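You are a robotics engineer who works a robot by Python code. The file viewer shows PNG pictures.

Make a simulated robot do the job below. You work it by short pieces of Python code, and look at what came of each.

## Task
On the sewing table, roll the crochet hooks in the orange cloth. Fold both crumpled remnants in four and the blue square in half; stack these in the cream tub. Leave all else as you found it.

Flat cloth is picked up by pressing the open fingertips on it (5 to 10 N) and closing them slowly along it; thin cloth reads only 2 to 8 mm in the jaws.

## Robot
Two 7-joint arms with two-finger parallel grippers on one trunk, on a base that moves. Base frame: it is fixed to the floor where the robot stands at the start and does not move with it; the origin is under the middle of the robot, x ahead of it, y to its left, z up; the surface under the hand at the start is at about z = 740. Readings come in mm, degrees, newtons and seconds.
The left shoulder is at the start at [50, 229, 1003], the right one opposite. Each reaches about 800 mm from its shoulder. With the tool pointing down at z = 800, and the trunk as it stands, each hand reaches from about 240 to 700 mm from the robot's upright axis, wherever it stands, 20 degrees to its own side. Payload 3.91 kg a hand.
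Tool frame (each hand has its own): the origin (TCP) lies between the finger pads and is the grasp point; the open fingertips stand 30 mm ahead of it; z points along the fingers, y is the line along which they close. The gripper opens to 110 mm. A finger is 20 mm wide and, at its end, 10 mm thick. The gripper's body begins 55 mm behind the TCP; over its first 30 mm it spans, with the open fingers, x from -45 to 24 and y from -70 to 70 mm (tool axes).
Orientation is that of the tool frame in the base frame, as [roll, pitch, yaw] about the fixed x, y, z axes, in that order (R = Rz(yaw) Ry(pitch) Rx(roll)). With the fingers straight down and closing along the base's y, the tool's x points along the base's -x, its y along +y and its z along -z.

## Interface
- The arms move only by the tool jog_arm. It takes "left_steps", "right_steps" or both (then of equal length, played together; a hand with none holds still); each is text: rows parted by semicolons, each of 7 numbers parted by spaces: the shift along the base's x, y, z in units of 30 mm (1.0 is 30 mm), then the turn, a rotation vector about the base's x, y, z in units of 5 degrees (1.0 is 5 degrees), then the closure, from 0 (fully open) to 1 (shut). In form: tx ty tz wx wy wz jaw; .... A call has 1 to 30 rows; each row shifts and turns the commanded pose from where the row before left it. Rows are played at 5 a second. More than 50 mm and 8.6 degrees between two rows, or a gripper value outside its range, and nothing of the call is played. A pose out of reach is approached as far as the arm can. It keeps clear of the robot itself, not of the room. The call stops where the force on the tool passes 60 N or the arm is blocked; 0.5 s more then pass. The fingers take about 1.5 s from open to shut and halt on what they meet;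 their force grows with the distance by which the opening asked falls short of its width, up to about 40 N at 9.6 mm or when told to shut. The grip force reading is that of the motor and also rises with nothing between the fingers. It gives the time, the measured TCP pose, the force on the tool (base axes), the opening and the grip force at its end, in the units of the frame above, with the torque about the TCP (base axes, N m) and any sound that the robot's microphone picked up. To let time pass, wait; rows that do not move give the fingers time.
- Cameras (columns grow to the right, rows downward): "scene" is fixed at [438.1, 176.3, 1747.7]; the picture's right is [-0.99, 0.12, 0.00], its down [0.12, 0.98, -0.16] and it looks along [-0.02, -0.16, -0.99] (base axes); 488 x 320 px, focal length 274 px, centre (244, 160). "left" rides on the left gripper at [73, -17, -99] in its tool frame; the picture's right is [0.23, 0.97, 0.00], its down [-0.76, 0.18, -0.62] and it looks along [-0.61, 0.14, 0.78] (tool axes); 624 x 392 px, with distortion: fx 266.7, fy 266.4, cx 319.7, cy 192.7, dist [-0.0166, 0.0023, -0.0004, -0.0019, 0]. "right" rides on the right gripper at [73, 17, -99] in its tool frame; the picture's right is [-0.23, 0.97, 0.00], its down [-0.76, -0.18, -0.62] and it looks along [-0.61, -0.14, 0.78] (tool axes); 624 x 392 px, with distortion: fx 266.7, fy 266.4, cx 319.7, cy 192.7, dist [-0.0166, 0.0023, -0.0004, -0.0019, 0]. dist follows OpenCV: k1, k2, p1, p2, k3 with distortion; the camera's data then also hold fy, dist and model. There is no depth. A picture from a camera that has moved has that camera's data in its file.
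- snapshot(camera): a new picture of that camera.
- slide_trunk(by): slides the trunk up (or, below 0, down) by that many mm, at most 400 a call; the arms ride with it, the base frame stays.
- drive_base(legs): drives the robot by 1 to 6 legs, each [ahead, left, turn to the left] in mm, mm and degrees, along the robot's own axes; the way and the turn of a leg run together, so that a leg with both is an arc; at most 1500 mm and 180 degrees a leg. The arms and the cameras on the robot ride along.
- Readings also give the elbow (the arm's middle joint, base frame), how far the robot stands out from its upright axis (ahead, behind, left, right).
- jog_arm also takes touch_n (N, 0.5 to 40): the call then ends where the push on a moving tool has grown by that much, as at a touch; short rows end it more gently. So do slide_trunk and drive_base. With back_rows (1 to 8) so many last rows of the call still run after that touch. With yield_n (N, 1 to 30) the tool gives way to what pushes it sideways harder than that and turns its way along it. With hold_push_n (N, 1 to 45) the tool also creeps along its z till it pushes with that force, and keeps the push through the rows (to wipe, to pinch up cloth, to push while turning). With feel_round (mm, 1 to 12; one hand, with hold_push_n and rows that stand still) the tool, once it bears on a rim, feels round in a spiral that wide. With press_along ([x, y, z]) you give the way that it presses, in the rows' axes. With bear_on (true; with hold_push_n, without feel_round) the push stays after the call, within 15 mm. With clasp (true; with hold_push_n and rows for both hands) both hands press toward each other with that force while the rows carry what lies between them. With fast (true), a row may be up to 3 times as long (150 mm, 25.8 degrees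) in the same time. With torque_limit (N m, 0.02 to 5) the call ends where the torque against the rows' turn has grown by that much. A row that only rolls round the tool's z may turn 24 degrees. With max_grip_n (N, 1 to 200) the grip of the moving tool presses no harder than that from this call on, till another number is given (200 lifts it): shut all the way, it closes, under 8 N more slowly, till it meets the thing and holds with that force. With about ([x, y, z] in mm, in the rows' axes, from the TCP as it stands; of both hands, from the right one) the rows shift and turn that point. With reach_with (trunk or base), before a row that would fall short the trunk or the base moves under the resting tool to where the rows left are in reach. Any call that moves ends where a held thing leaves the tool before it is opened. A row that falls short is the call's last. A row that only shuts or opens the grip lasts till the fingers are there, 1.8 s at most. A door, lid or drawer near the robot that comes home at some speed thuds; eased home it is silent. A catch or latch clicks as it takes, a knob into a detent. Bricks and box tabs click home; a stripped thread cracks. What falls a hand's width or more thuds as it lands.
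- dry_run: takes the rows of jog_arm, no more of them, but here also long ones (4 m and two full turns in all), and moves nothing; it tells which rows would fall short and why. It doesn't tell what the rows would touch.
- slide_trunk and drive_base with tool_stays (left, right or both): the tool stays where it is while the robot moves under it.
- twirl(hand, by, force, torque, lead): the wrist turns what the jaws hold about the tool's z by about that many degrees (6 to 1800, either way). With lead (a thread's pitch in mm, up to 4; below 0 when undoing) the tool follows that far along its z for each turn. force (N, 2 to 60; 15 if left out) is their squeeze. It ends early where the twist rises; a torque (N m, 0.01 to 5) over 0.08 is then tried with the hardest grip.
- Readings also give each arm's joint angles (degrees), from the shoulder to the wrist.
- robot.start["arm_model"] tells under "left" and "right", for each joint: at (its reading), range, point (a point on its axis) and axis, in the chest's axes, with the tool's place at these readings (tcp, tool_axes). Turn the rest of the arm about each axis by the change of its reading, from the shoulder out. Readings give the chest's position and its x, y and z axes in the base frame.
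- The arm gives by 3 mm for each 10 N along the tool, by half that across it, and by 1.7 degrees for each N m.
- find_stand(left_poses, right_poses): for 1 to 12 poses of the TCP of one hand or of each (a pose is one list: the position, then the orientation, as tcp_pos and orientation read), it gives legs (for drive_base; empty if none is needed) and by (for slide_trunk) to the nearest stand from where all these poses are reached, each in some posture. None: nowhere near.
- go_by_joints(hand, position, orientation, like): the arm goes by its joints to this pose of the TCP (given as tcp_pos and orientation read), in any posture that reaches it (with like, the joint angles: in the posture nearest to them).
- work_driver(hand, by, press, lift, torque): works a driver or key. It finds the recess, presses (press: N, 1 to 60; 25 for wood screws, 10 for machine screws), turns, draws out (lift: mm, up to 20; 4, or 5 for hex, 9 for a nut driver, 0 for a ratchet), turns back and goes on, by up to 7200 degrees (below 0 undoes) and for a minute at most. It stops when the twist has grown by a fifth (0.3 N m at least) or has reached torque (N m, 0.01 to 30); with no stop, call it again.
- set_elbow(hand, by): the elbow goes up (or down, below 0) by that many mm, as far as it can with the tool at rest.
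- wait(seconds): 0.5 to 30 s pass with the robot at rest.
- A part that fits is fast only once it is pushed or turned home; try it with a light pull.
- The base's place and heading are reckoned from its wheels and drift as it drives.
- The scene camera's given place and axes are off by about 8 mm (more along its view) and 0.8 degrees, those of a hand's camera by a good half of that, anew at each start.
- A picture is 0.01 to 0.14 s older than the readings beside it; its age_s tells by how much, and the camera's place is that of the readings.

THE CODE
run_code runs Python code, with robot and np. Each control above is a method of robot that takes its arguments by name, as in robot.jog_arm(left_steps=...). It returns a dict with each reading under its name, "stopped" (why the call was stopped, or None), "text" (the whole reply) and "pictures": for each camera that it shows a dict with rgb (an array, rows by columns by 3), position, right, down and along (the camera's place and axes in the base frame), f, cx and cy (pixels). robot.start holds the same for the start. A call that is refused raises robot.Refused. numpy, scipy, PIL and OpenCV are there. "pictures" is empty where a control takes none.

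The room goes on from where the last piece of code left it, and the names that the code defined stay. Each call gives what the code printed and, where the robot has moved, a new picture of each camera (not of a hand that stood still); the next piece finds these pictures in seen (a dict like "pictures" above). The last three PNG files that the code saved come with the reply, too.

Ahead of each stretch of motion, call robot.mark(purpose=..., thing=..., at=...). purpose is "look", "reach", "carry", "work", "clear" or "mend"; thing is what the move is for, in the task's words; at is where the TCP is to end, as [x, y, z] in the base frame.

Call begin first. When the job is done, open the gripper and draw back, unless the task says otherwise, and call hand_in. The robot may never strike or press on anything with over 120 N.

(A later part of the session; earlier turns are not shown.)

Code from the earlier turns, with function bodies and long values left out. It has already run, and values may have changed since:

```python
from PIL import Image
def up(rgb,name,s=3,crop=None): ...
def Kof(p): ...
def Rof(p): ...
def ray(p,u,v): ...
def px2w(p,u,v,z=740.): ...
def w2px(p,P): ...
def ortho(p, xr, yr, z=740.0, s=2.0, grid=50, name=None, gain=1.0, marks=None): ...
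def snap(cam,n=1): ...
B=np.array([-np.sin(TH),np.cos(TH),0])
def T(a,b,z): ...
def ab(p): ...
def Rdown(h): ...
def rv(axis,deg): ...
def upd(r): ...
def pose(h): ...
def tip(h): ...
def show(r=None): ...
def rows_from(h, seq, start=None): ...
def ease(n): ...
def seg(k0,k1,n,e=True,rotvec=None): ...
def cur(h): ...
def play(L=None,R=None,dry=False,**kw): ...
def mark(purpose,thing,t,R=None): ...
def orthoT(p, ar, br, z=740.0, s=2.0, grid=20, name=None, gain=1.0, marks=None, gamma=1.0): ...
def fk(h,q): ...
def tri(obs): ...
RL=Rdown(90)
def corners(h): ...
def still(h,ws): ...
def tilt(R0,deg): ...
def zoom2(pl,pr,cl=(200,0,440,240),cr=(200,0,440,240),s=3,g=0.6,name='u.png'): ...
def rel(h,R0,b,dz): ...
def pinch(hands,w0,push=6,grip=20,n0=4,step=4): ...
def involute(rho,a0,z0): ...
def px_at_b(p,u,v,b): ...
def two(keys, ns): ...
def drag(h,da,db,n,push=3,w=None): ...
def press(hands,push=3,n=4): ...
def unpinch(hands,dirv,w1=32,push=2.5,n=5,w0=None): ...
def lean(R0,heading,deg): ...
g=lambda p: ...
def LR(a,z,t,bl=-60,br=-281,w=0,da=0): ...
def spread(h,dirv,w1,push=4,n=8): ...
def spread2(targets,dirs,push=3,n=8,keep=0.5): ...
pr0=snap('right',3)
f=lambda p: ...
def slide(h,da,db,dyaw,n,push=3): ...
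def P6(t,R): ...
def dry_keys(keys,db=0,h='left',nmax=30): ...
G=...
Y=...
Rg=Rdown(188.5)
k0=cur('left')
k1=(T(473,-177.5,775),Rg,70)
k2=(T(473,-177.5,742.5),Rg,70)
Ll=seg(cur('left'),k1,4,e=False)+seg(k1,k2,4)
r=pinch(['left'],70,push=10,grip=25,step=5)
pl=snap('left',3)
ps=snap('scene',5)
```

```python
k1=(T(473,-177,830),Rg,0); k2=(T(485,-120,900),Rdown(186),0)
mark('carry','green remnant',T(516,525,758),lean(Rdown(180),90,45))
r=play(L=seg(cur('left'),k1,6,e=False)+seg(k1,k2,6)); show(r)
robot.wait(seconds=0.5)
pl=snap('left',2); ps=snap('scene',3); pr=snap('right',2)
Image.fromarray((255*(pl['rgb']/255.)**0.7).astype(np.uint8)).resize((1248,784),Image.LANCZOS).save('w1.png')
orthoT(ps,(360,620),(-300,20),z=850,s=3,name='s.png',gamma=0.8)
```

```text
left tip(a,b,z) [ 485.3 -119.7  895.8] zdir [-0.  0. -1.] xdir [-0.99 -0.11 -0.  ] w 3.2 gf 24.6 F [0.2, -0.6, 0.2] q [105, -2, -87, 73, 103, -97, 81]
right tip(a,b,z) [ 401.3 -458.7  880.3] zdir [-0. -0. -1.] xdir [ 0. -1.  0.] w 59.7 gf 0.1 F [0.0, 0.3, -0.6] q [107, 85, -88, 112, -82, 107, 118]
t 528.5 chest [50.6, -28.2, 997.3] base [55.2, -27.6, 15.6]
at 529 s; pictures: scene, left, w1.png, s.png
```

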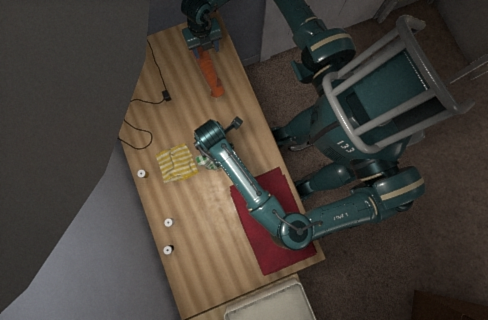

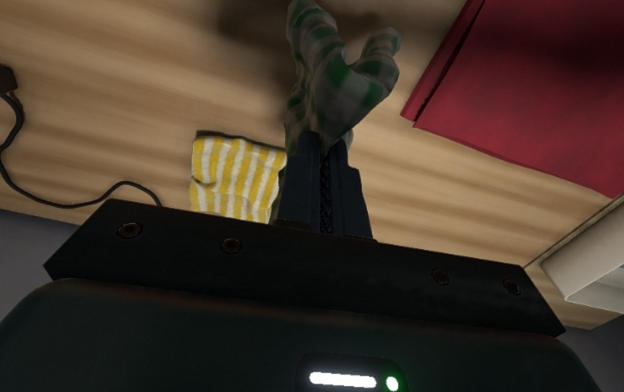

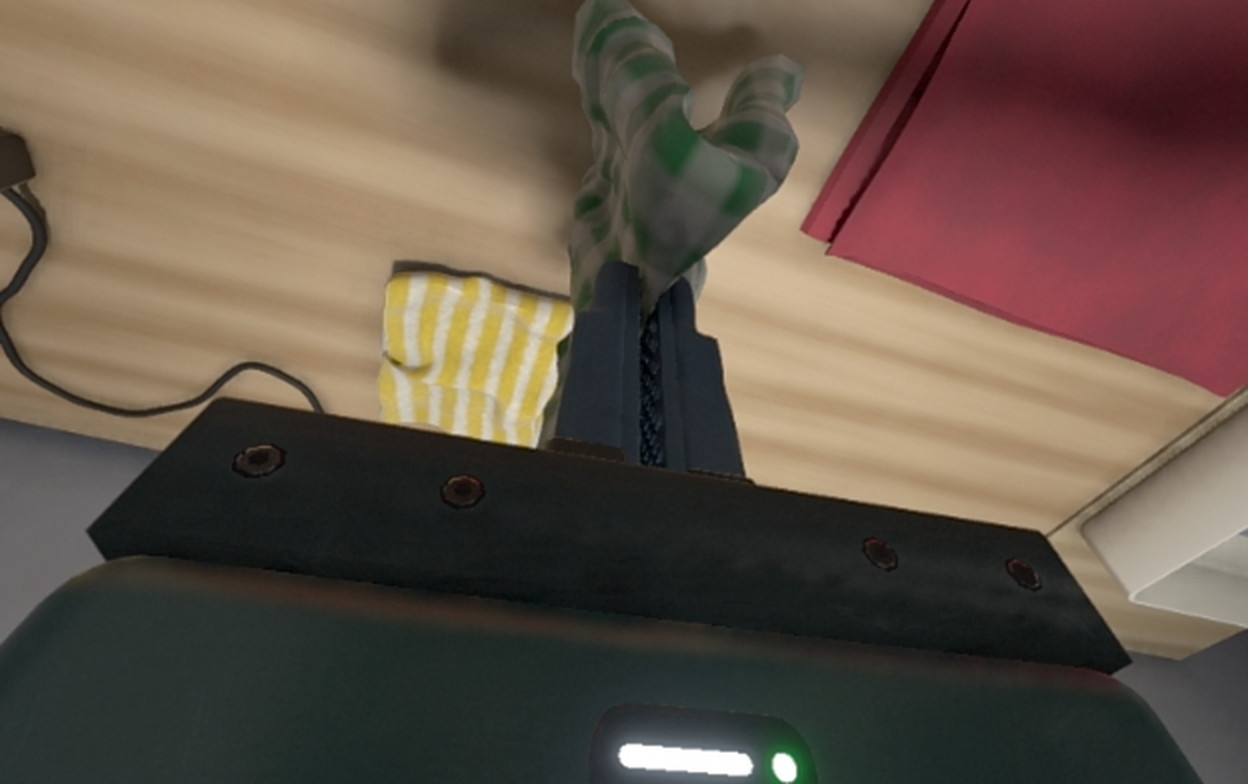

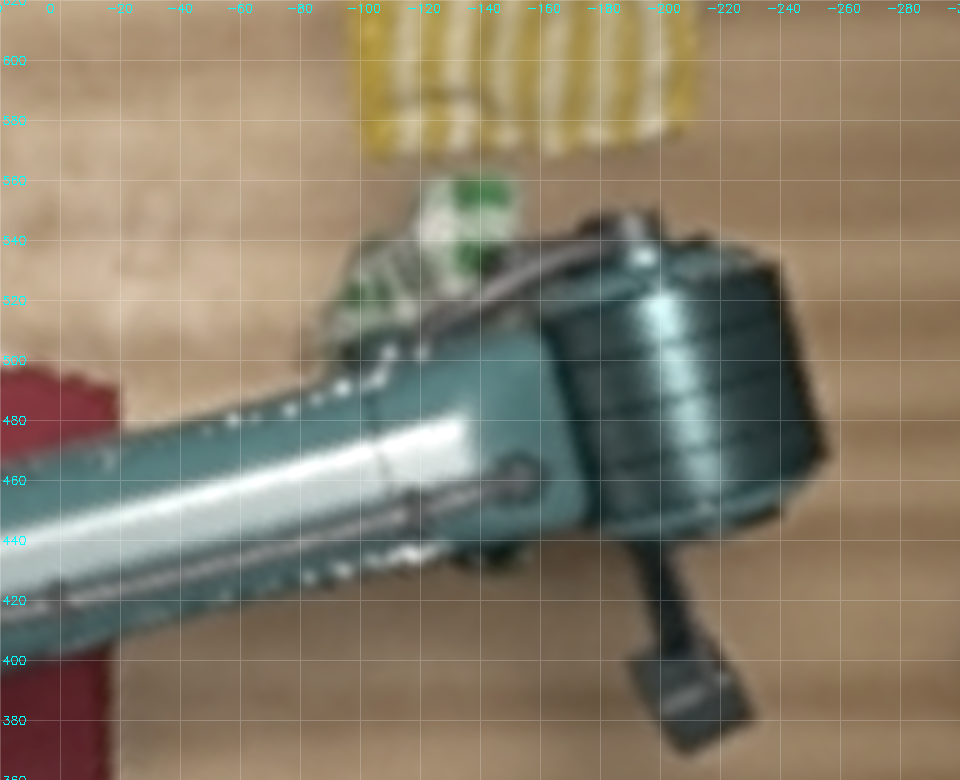

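```python
RT=Rdown(180)
k1=(T(505,250,930),Rdown(183),0); k2=(T(510,560,925),lean(RT,90,14),0); k3=(T(510,612,862),lean(RT,90,22),0)
Ll=seg(cur('left'),k1,10,e=False)+seg(k1,k2,9,e=False)+seg(k2,k3,6,e=False)
r=play(L=Ll,dry=True)
if 'every row' in r['text']:
    r=play(L=Ll); show(r)
    robot.wait(seconds=0.5)
    pl=snap('left',3)
    Image.fromarray((255*(pl['rgb']/255.)**0.7).astype(np.uint8)).resize((1248,784),Image.LANCZOS).save('w1.png')
    orthoT(pl,(380,700),(340,720),z=743,s=2.8,name='g.png',gamma=0.8)
```

```text
every row is in reach
left tip(a,b,z) [509.4 612.7 861.4] zdir [ 0.01  0.38 -0.93] xdir [-1.    0.   -0.01] w 3.2 gf 24.0 F [-0.4, -1.1, -0.4] q [102, 69, -95, 62, 69, -94, -10]
right tip(a,b,z) [ 401.2 -458.8  880.3] zdir [-0. -0. -1.] xdir [ 0. -1.  0.] w 59.7 gf 0.2 F [0.1, 0.0, -0.3] q [107, 85, -88, 112, -82, 107, 118]
t 534.9 chest [50.6, -28.2, 997.1] base [55.2, -27.6, 15.6]
at 535 s; pictures: scene, left, w1.png, g.png
```

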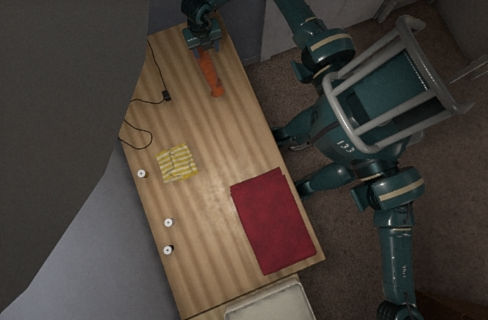

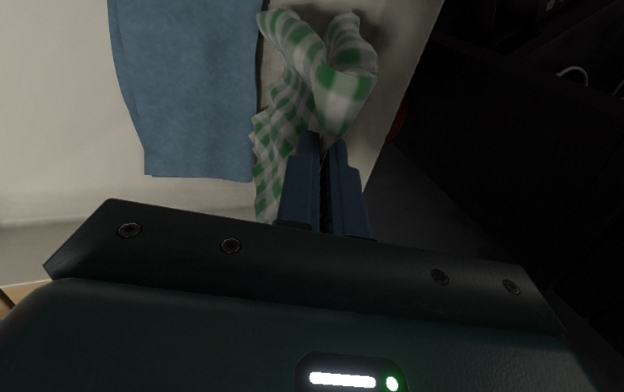

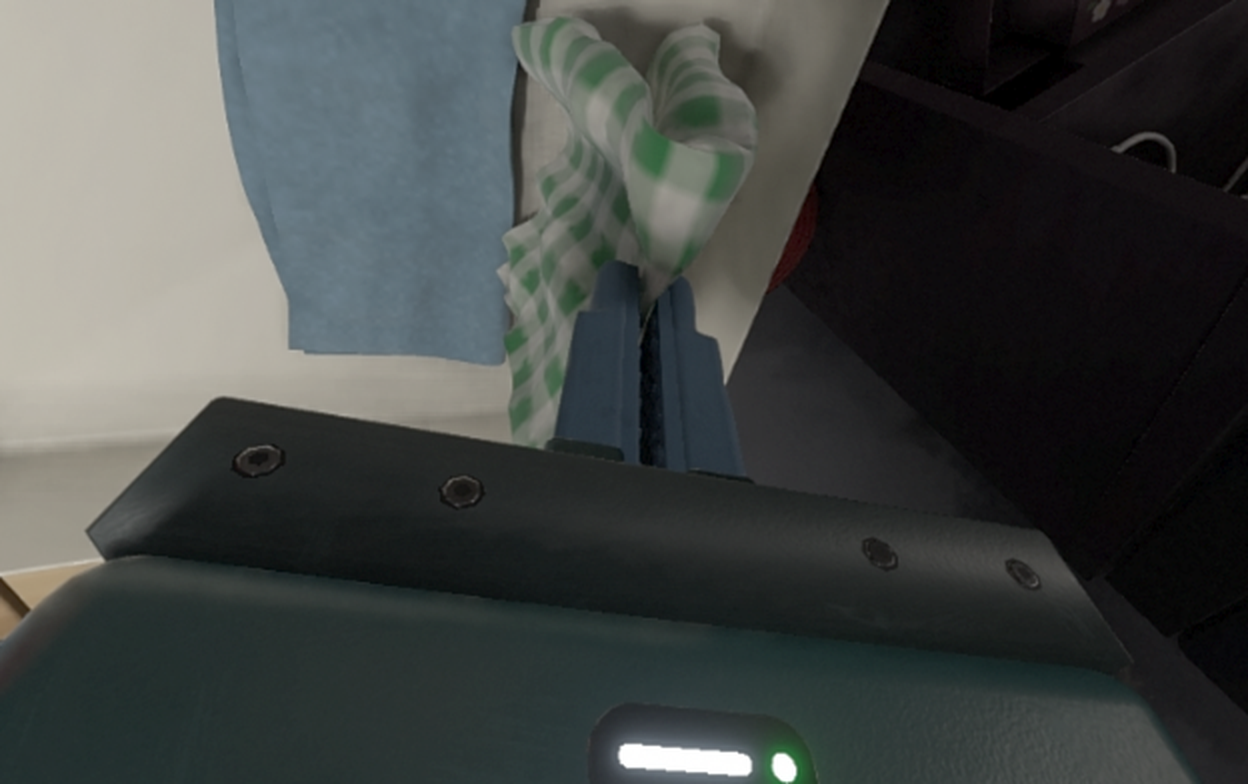

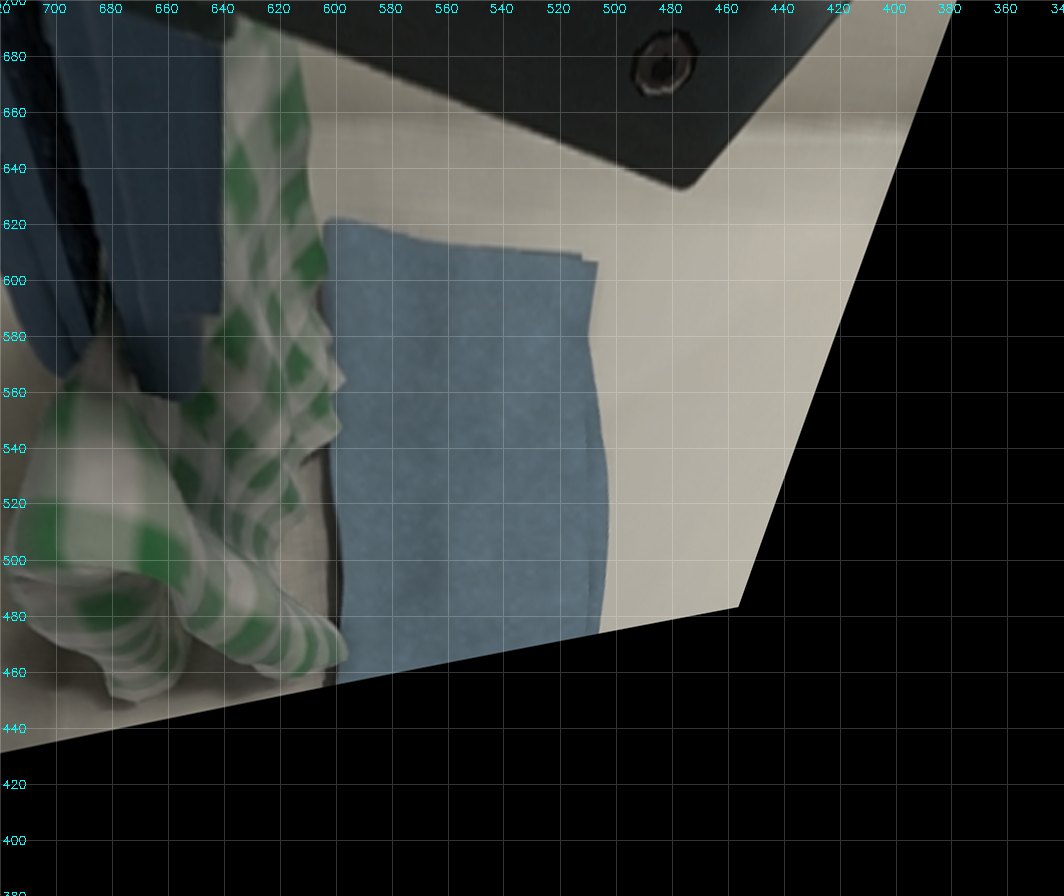

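```python
k1=(T(508,618,846),lean(RT,90,55),0); k2=(T(508,596,822),lean(RT,90,55),0)
Ll=seg(cur('left'),k1,6,e=False)+seg(k1,k2,4,e=False)
r=play(L=Ll,dry=True)
if 'every row' in r['text']:
    r=play(L=Ll); show(r)
    pl=snap('left',3)
    Image.fromarray((255*(pl['rgb']/255.)**0.7).astype(np.uint8)).resize((1248,784),Image.LANCZOS).save('w1.png')
    orthoT(pl,(380,700),(420,740),z=745,s=2.8,name='g.png',gamma=0.8)
```

```text
every row is in reach
left tip(a,b,z) [508.3 595.5 822.1] zdir [-0.    0.82 -0.58] xdir [-1.  0.  0.] w 2.9 gf 23.8 F [-0.9, -1.3, -1.2] q [95, 69, -106, 84, 40, -96, 17]
right tip(a,b,z) [ 401.2 -458.6  880.3] zdir [-0. -0. -1.] xdir [ 0. -1.  0.] w 59.7 gf 0.0 F [-0.1, 0.1, -0.6] q [107, 85, -89, 112, -82, 107, 118]
t 537.9 chest [50.7, -28.2, 998.0] base [55.2, -27.6, 15.6]
at 538 s; pictures: scene, left, w1.png, g.png
```

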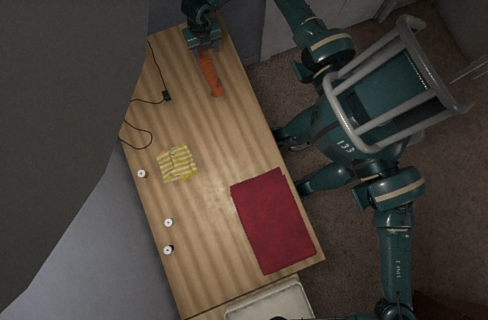

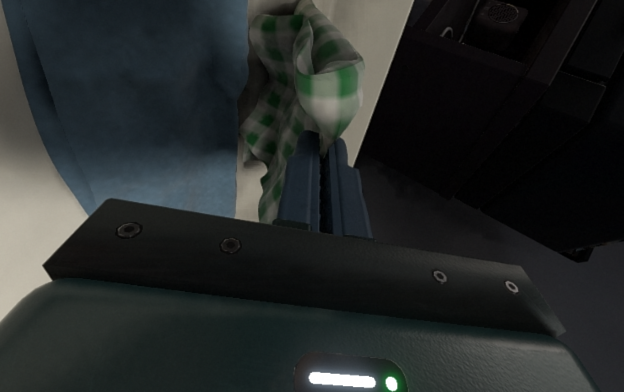

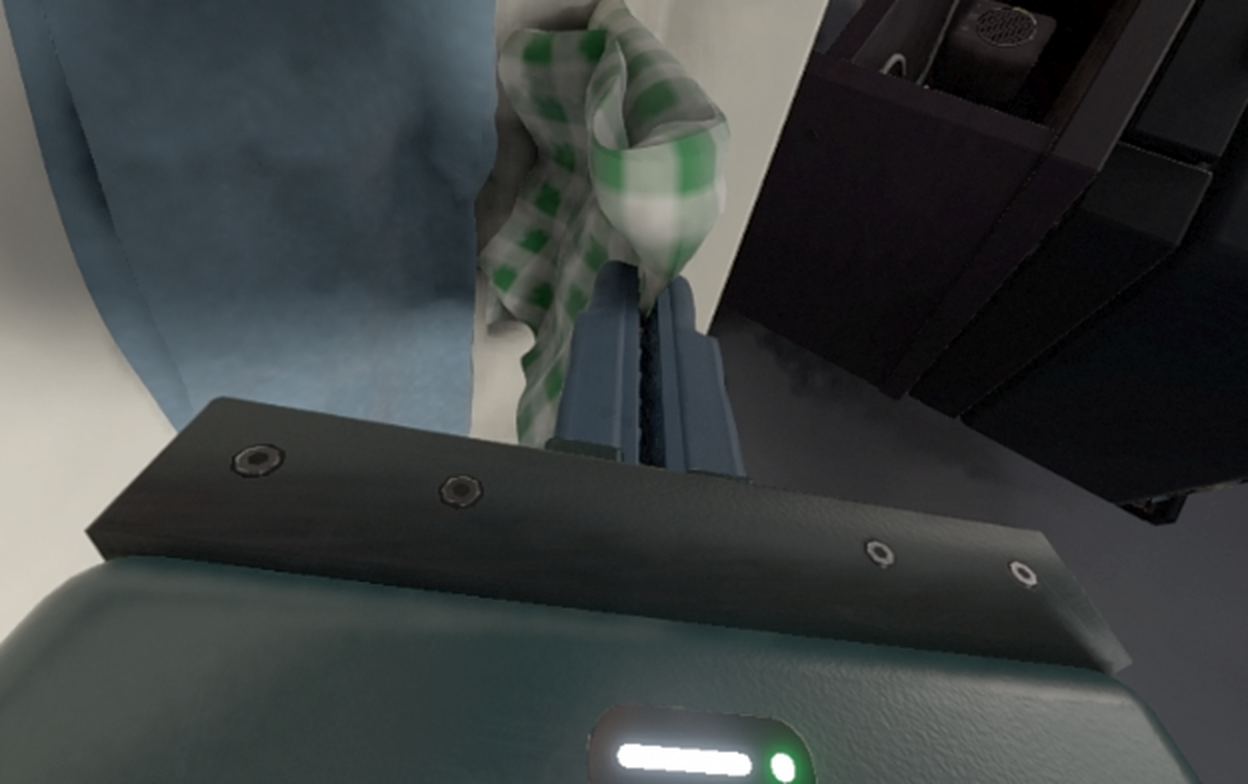

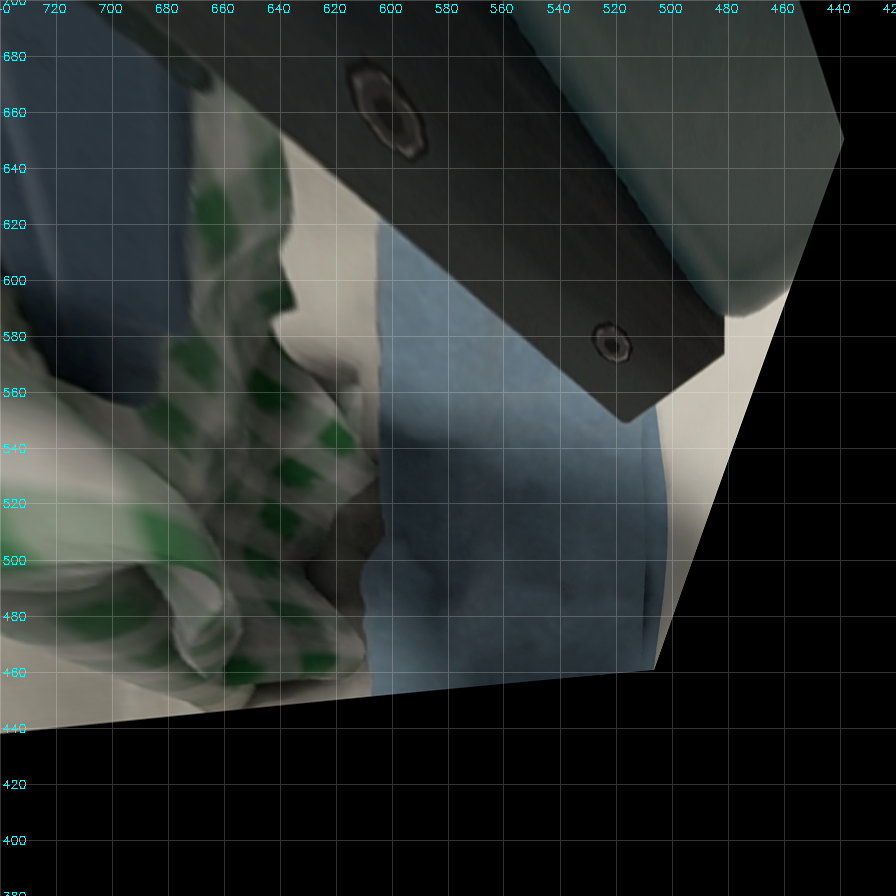

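```python
k2=(T(508,553,796),lean(RT,90,50),0)
Ll=seg(cur('left'),k2,7,e=False)
r=play(L=Ll); show(r)
pl=snap('left',3)
Image.fromarray((255*(pl['rgb']/255.)**0.6).astype(np.uint8)).resize((1248,784),Image.LANCZOS).save('w1.png')
orthoT(pl,(380,700),(420,740),z=748,s=2.8,name='g.png',gamma=0.7)
```

```text
left tip(a,b,z) [507.9 552.4 796.2] zdir [-0.01  0.77 -0.64] xdir [-1.   -0.01  0.01] w 2.9 gf 24.3 F [-0.8, -1.0, -1.0] q [94, 67, -107, 88, 46, -97, 23]
right tip(a,b,z) [ 401.3 -458.7  880.3] zdir [-0. -0. -1.] xdir [ 0. -1.  0.] w 59.7 gf 0.0 F [0.0, 0.1, -0.9] q [107, 85, -89, 112, -82, 107, 118]
t 539.7 chest [50.7, -28.2, 998.2] base [55.2, -27.6, 15.6]
at 540 s; pictures: scene, left, w1.png, g.png
```

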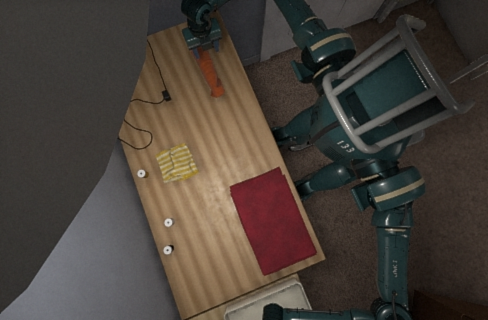

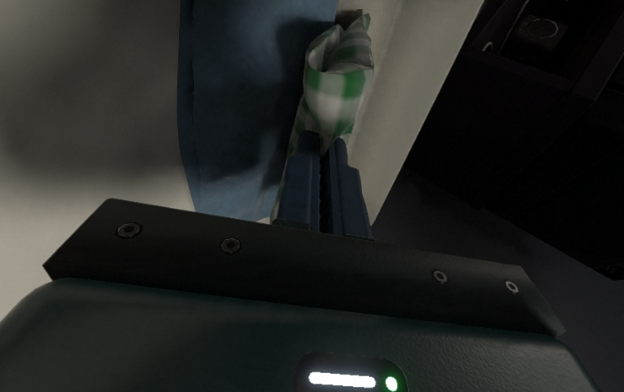

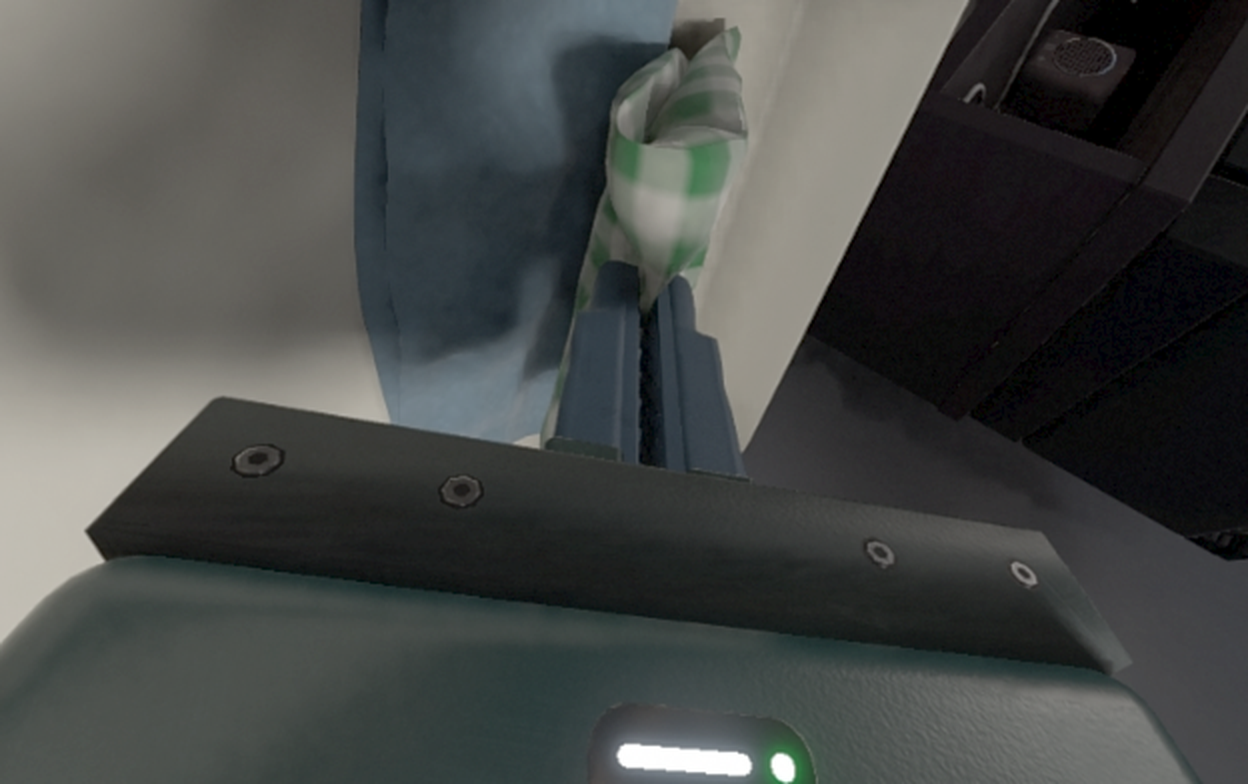

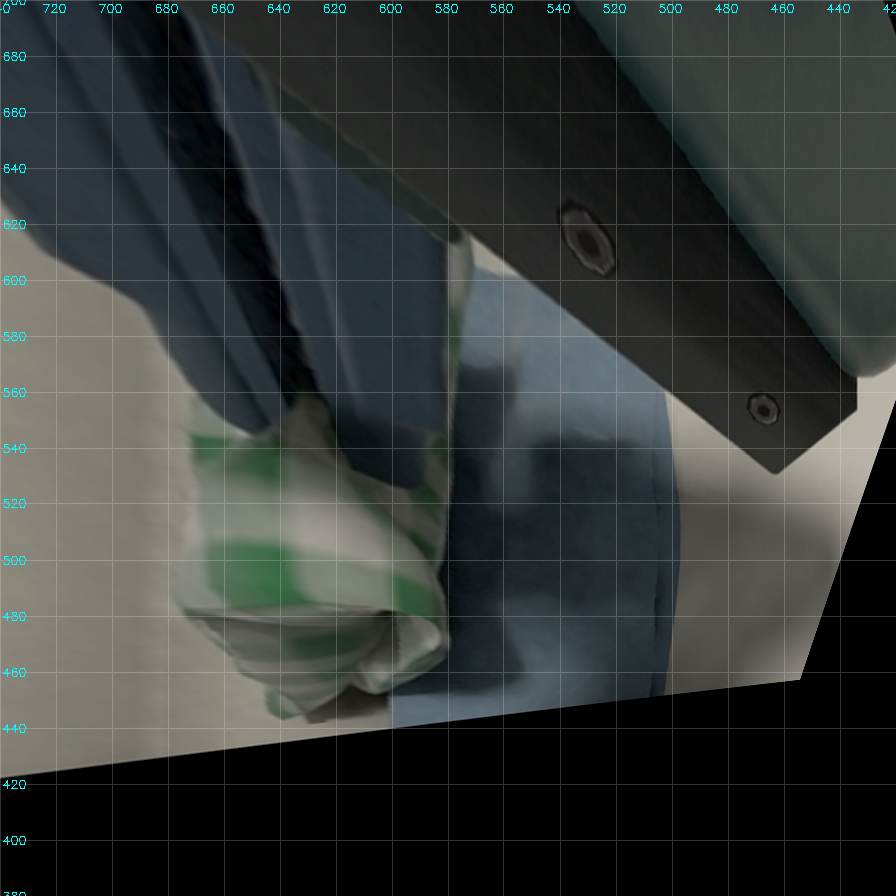

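```python
k2=(T(508,518,760),lean(RT,90,40),0)
Ll=seg(cur('left'),k2,7)
r=play(L=Ll,touch_n=5); show(r)
pl=snap('left',3); ps=snap('scene',3)
Image.fromarray((255*(pl['rgb']/255.)**0.6).astype(np.uint8)).resize((1248,784),Image.LANCZOS).save('w1.png')
orthoT(pl,(380,700),(420,740),z=750,s=2.8,name='g.png',gamma=0.7)
```

```text
left tip(a,b,z) [507.8 518.3 760.1] zdir [ 0.    0.64 -0.77] xdir [-1. -0. -0.] w 2.9 gf 24.2 F [-1.0, -1.4, -0.6] q [91, 67, -104, 89, 54, -93, 25]
right tip(a,b,z) [ 401.2 -458.6  880.3] zdir [-0. -0. -1.] xdir [ 0. -1.  0.] w 59.7 gf 0.1 F [-0.1, 0.1, -0.9] q [107, 85, -89, 112, -82, 107, 118]
t 542.0 chest [50.7, -28.2, 998.2] base [55.2, -27.6, 15.6]
at 542 s; pictures: scene, left, w1.png, g.png
```

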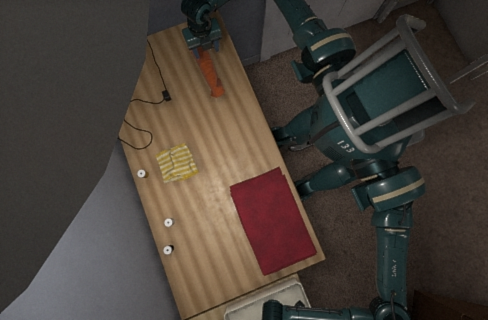

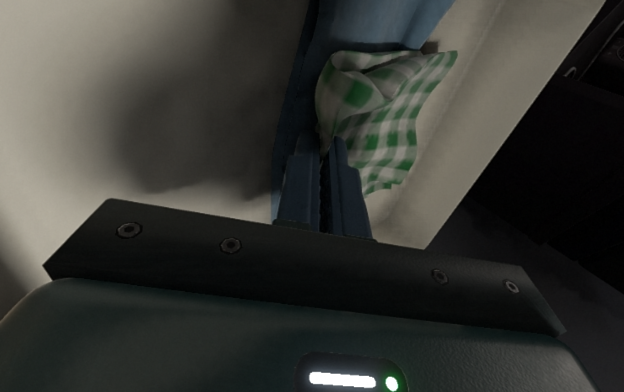

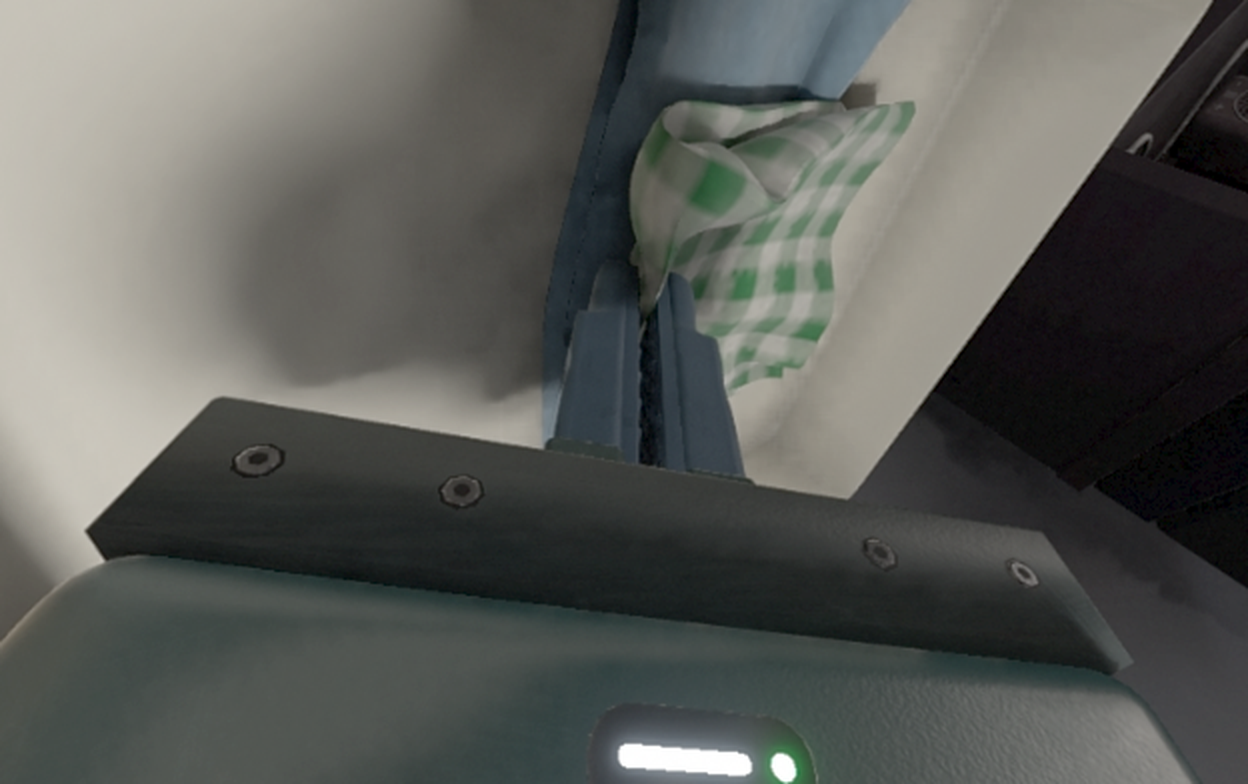

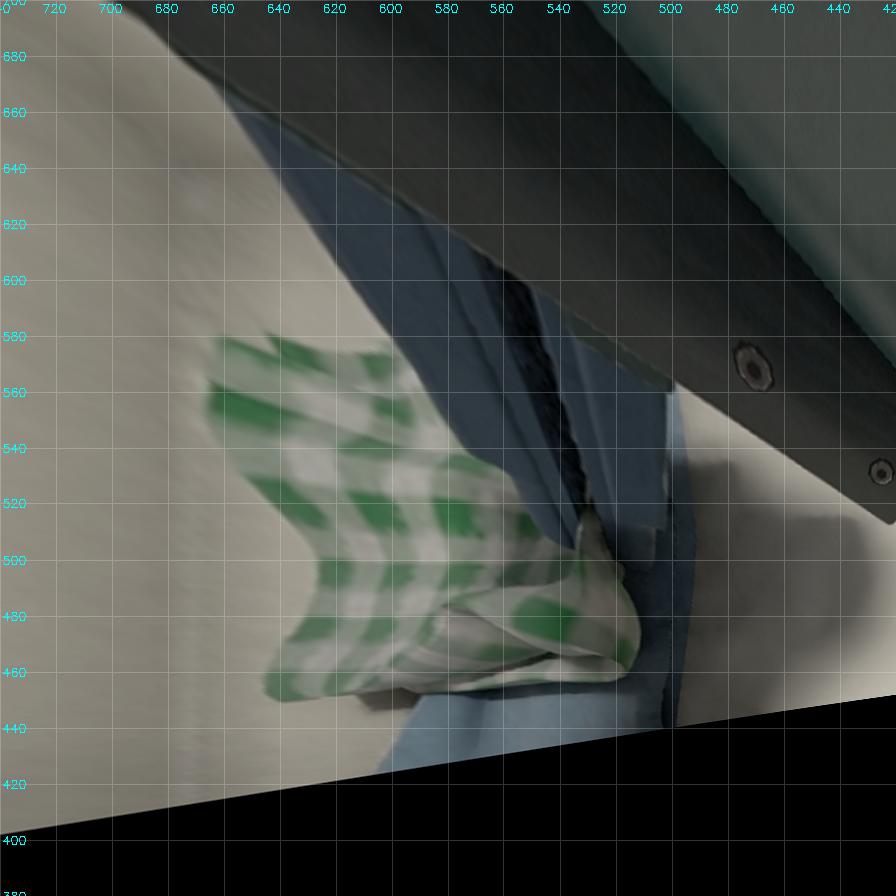

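```python
def release(h,w1=26,back=48):
    t,R,w=cur(h); y=R.apply([0,1,0]); y=y if y[2]>0 else -y; z=R.apply([0,0,1])
    k1=(t+y*(w1-3)/2,R,w1); k2=(k1[0]-z*back,R,w1)
    return seg((t,R,3.0),k1,4,e=False)+seg(k1,k2,4,e=False),k2
Ll,k2=release('left')
k3=(T(490,505,865),lean(Rdown(172),90,8),80)
Ll+=seg(k2,k3,7)
r=play(L=Ll,dry=True)
if 'every row' in r['text']:
    mark('clear','green remnant',k3[0],k3[1])
    r=play(L=Ll); show(r)
    pl=snap('left',5); PS1=pl
    Image.fromarray((255*(pl['rgb']/255.)**0.7).astype(np.uint8)).resize((1248,784),Image.LANCZOS).save('w1.png')
    orthoT(pl,(390,670),(420,700),z=752,s=3.4,name='g.png',gamma=0.75)
```

```text
every row is in reach
left tip(a,b,z) [490.4 504.6 865.2] zdir [ 0.01  0.13 -0.99] xdir [-0.99  0.14  0.01] w 80.0 gf 0.0 F [-0.2, -0.7, 0.4] q [105, 73, -94, 78, 84, -102, -5]
right tip(a,b,z) [ 401.2 -458.6  880.4] zdir [-0. -0. -1.] xdir [ 0. -1.  0.] w 59.7 gf 0.1 F [0.0, 0.2, -0.6] q [107, 85, -88, 112, -82, 107, 118]
t 545.3 chest [50.6, -28.4, 997.0] base [55.2, -27.6, 15.6]
at 545 s; pictures: scene, left, w1.png, g.png
```

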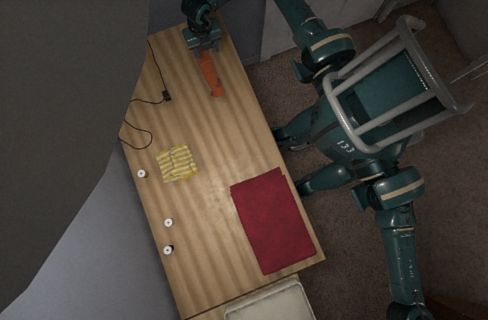

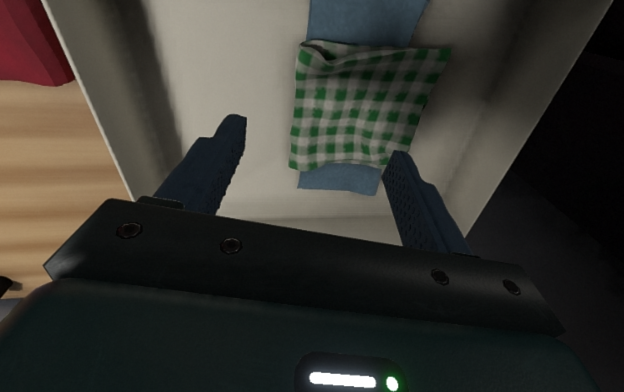

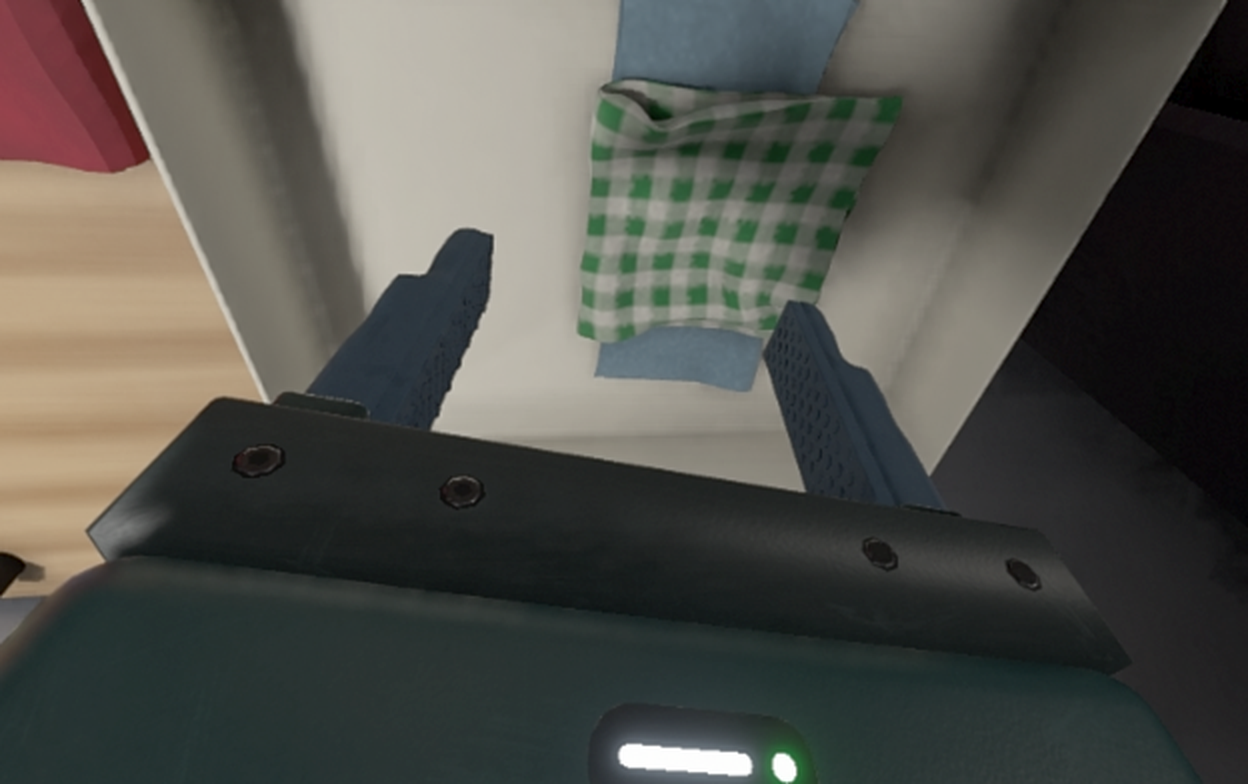

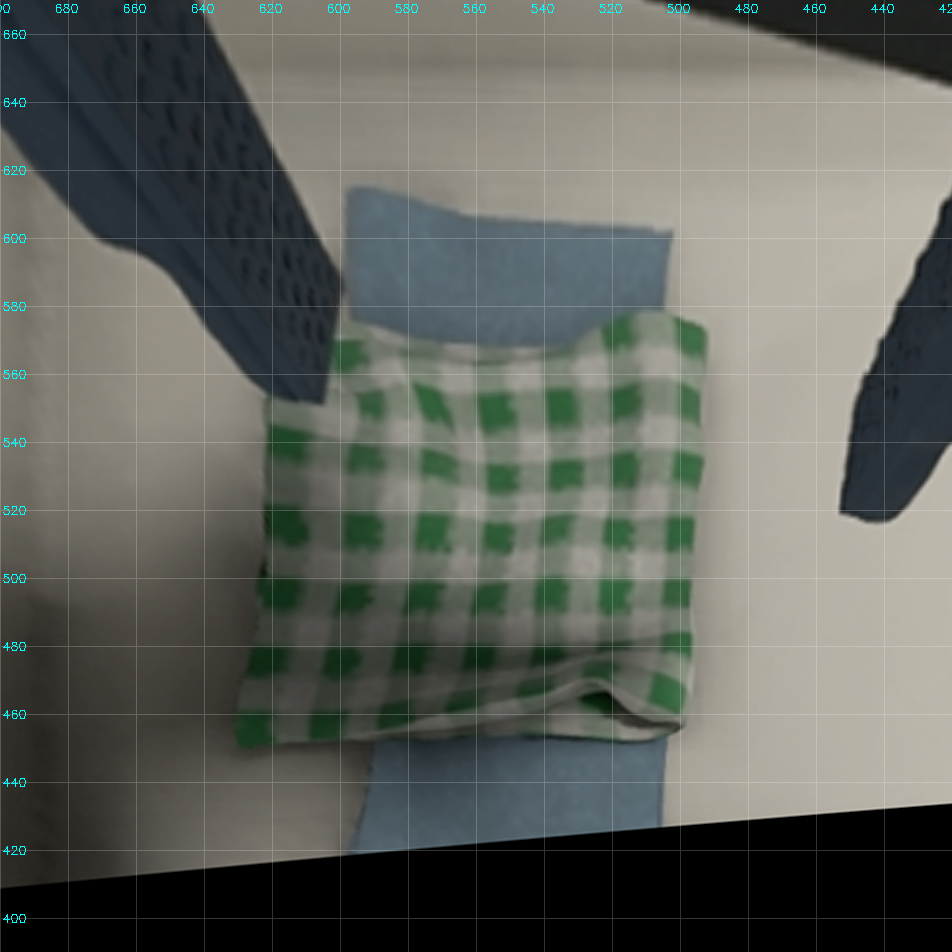

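```python
pl=snap('left',12)
im=pl['rgb'][25:200,275:470].astype(float)
im=np.clip(im/170.,0,1)**0.7*255
Image.fromarray(im.astype(np.uint8)).resize((1365,1225),Image.LANCZOS).save('w1.png')
```

```text
at 545 s; pictures: w1.png
```

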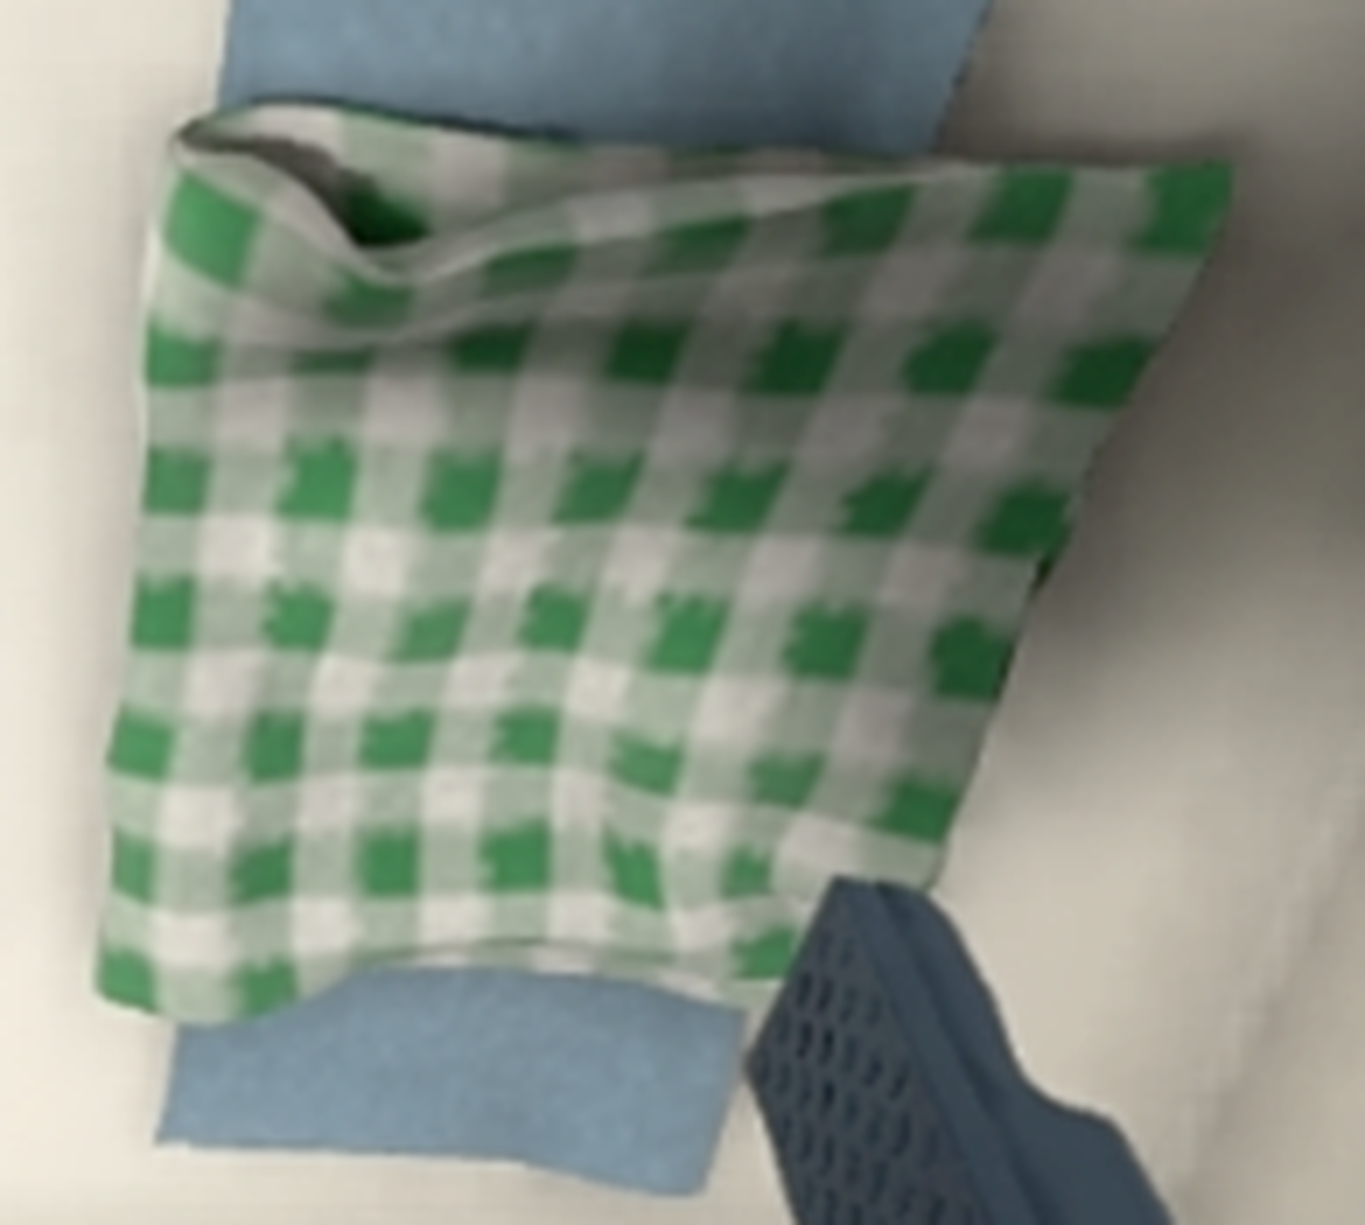

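```python
a=Image.fromarray((255*(np.clip(pr0['rgb'][205:305,10:215]/200.,0,1))**0.6).astype(np.uint8)).resize((1435,700),Image.LANCZOS)
a.save('w1.png')
ps=snap('scene',12)
orthoT(ps,(560,740),(-270,-90),z=748,s=5,name='s.png',gamma=0.8)
```

```text
at 545 s; pictures: w1.png, s.png
```

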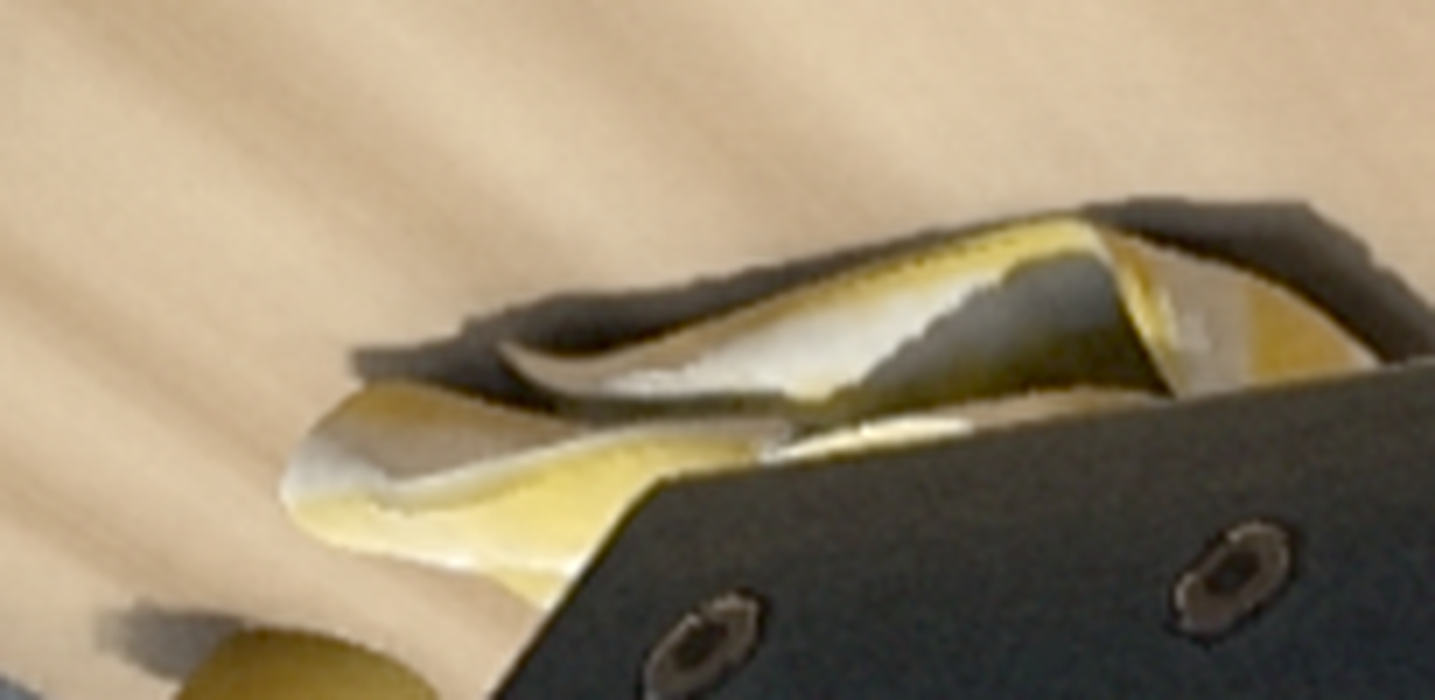

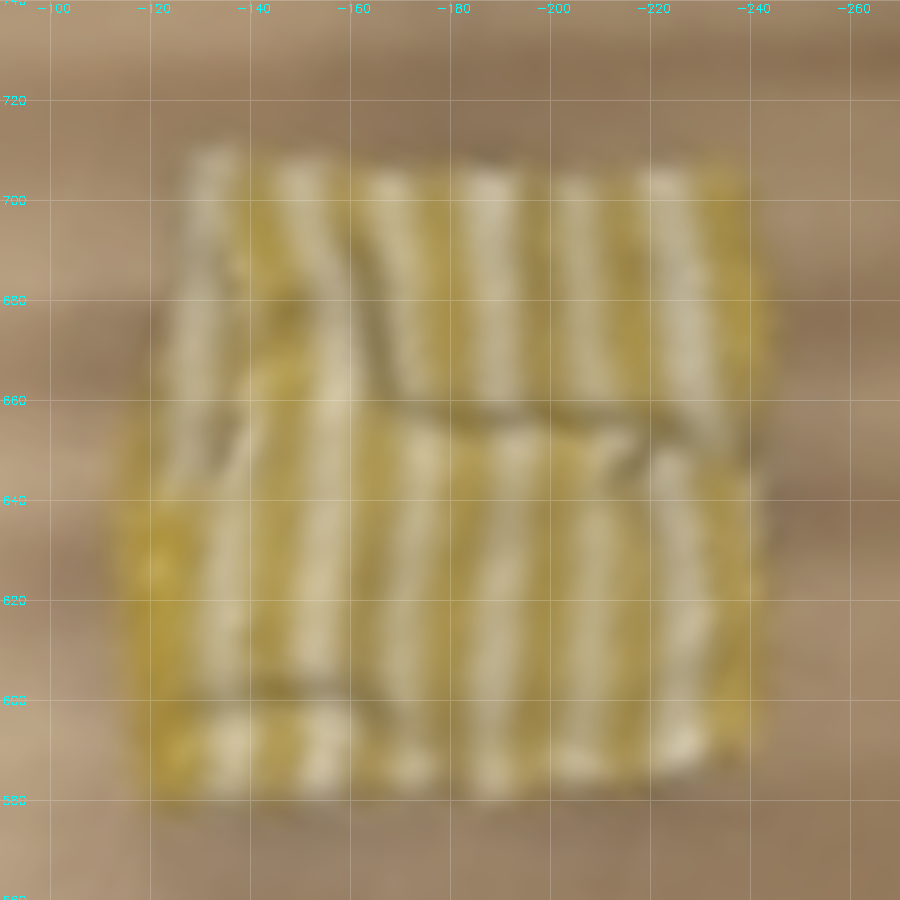

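```python
k1=(T(500,330,885),lean(Rdown(150),60,10),60); k2=(T(545,-20,830),tilt(RL,38),44); k3=(T(552,-95,790),tilt(RL,44),44)
Ll=seg(cur('left'),k1,5,e=False)+seg(k1,k2,11,e=False)+seg(k2,k3,5,e=False)
r=play(L=Ll,dry=True)
if 'every row' in r['text']:
    mark('reach','yellow remnant',T(597,-172,750),tilt(RL,45))
    r=play(L=Ll); show(r)
    pl=snap('left',6); PY1=pl
    Image.fromarray((255*(pl['rgb'][60:260,230:520]/255.)**0.8).astype(np.uint8)).resize((1450,1000),Image.LANCZOS).save('w1.png')
    orthoT(pl,(540,760),(-280,-80),z=745,s=4,name='g.png',gamma=0.85)
```

```text
every row is in reach
left tip(a,b,z) [552.3 -94.9 790. ] zdir [ 0.7   0.01 -0.72] xdir [-0.01  1.    0.01] w 43.5 gf 0.0 F [0.9, -1.0, 1.1] q [94, 5, -102, 100, 47, -84, 12]
right tip(a,b,z) [ 401.3 -458.6  880.4] zdir [-0. -0. -1.] xdir [ 0. -1.  0.] w 59.7 gf 0.1 F [-0.2, 0.2, -0.4] q [107, 85, -88, 112, -82, 107, 118]
t 550.0 chest [50.8, -28.1, 996.3] base [55.2, -27.6, 15.6]
at 550 s; pictures: scene, left, w1.png, g.png
```

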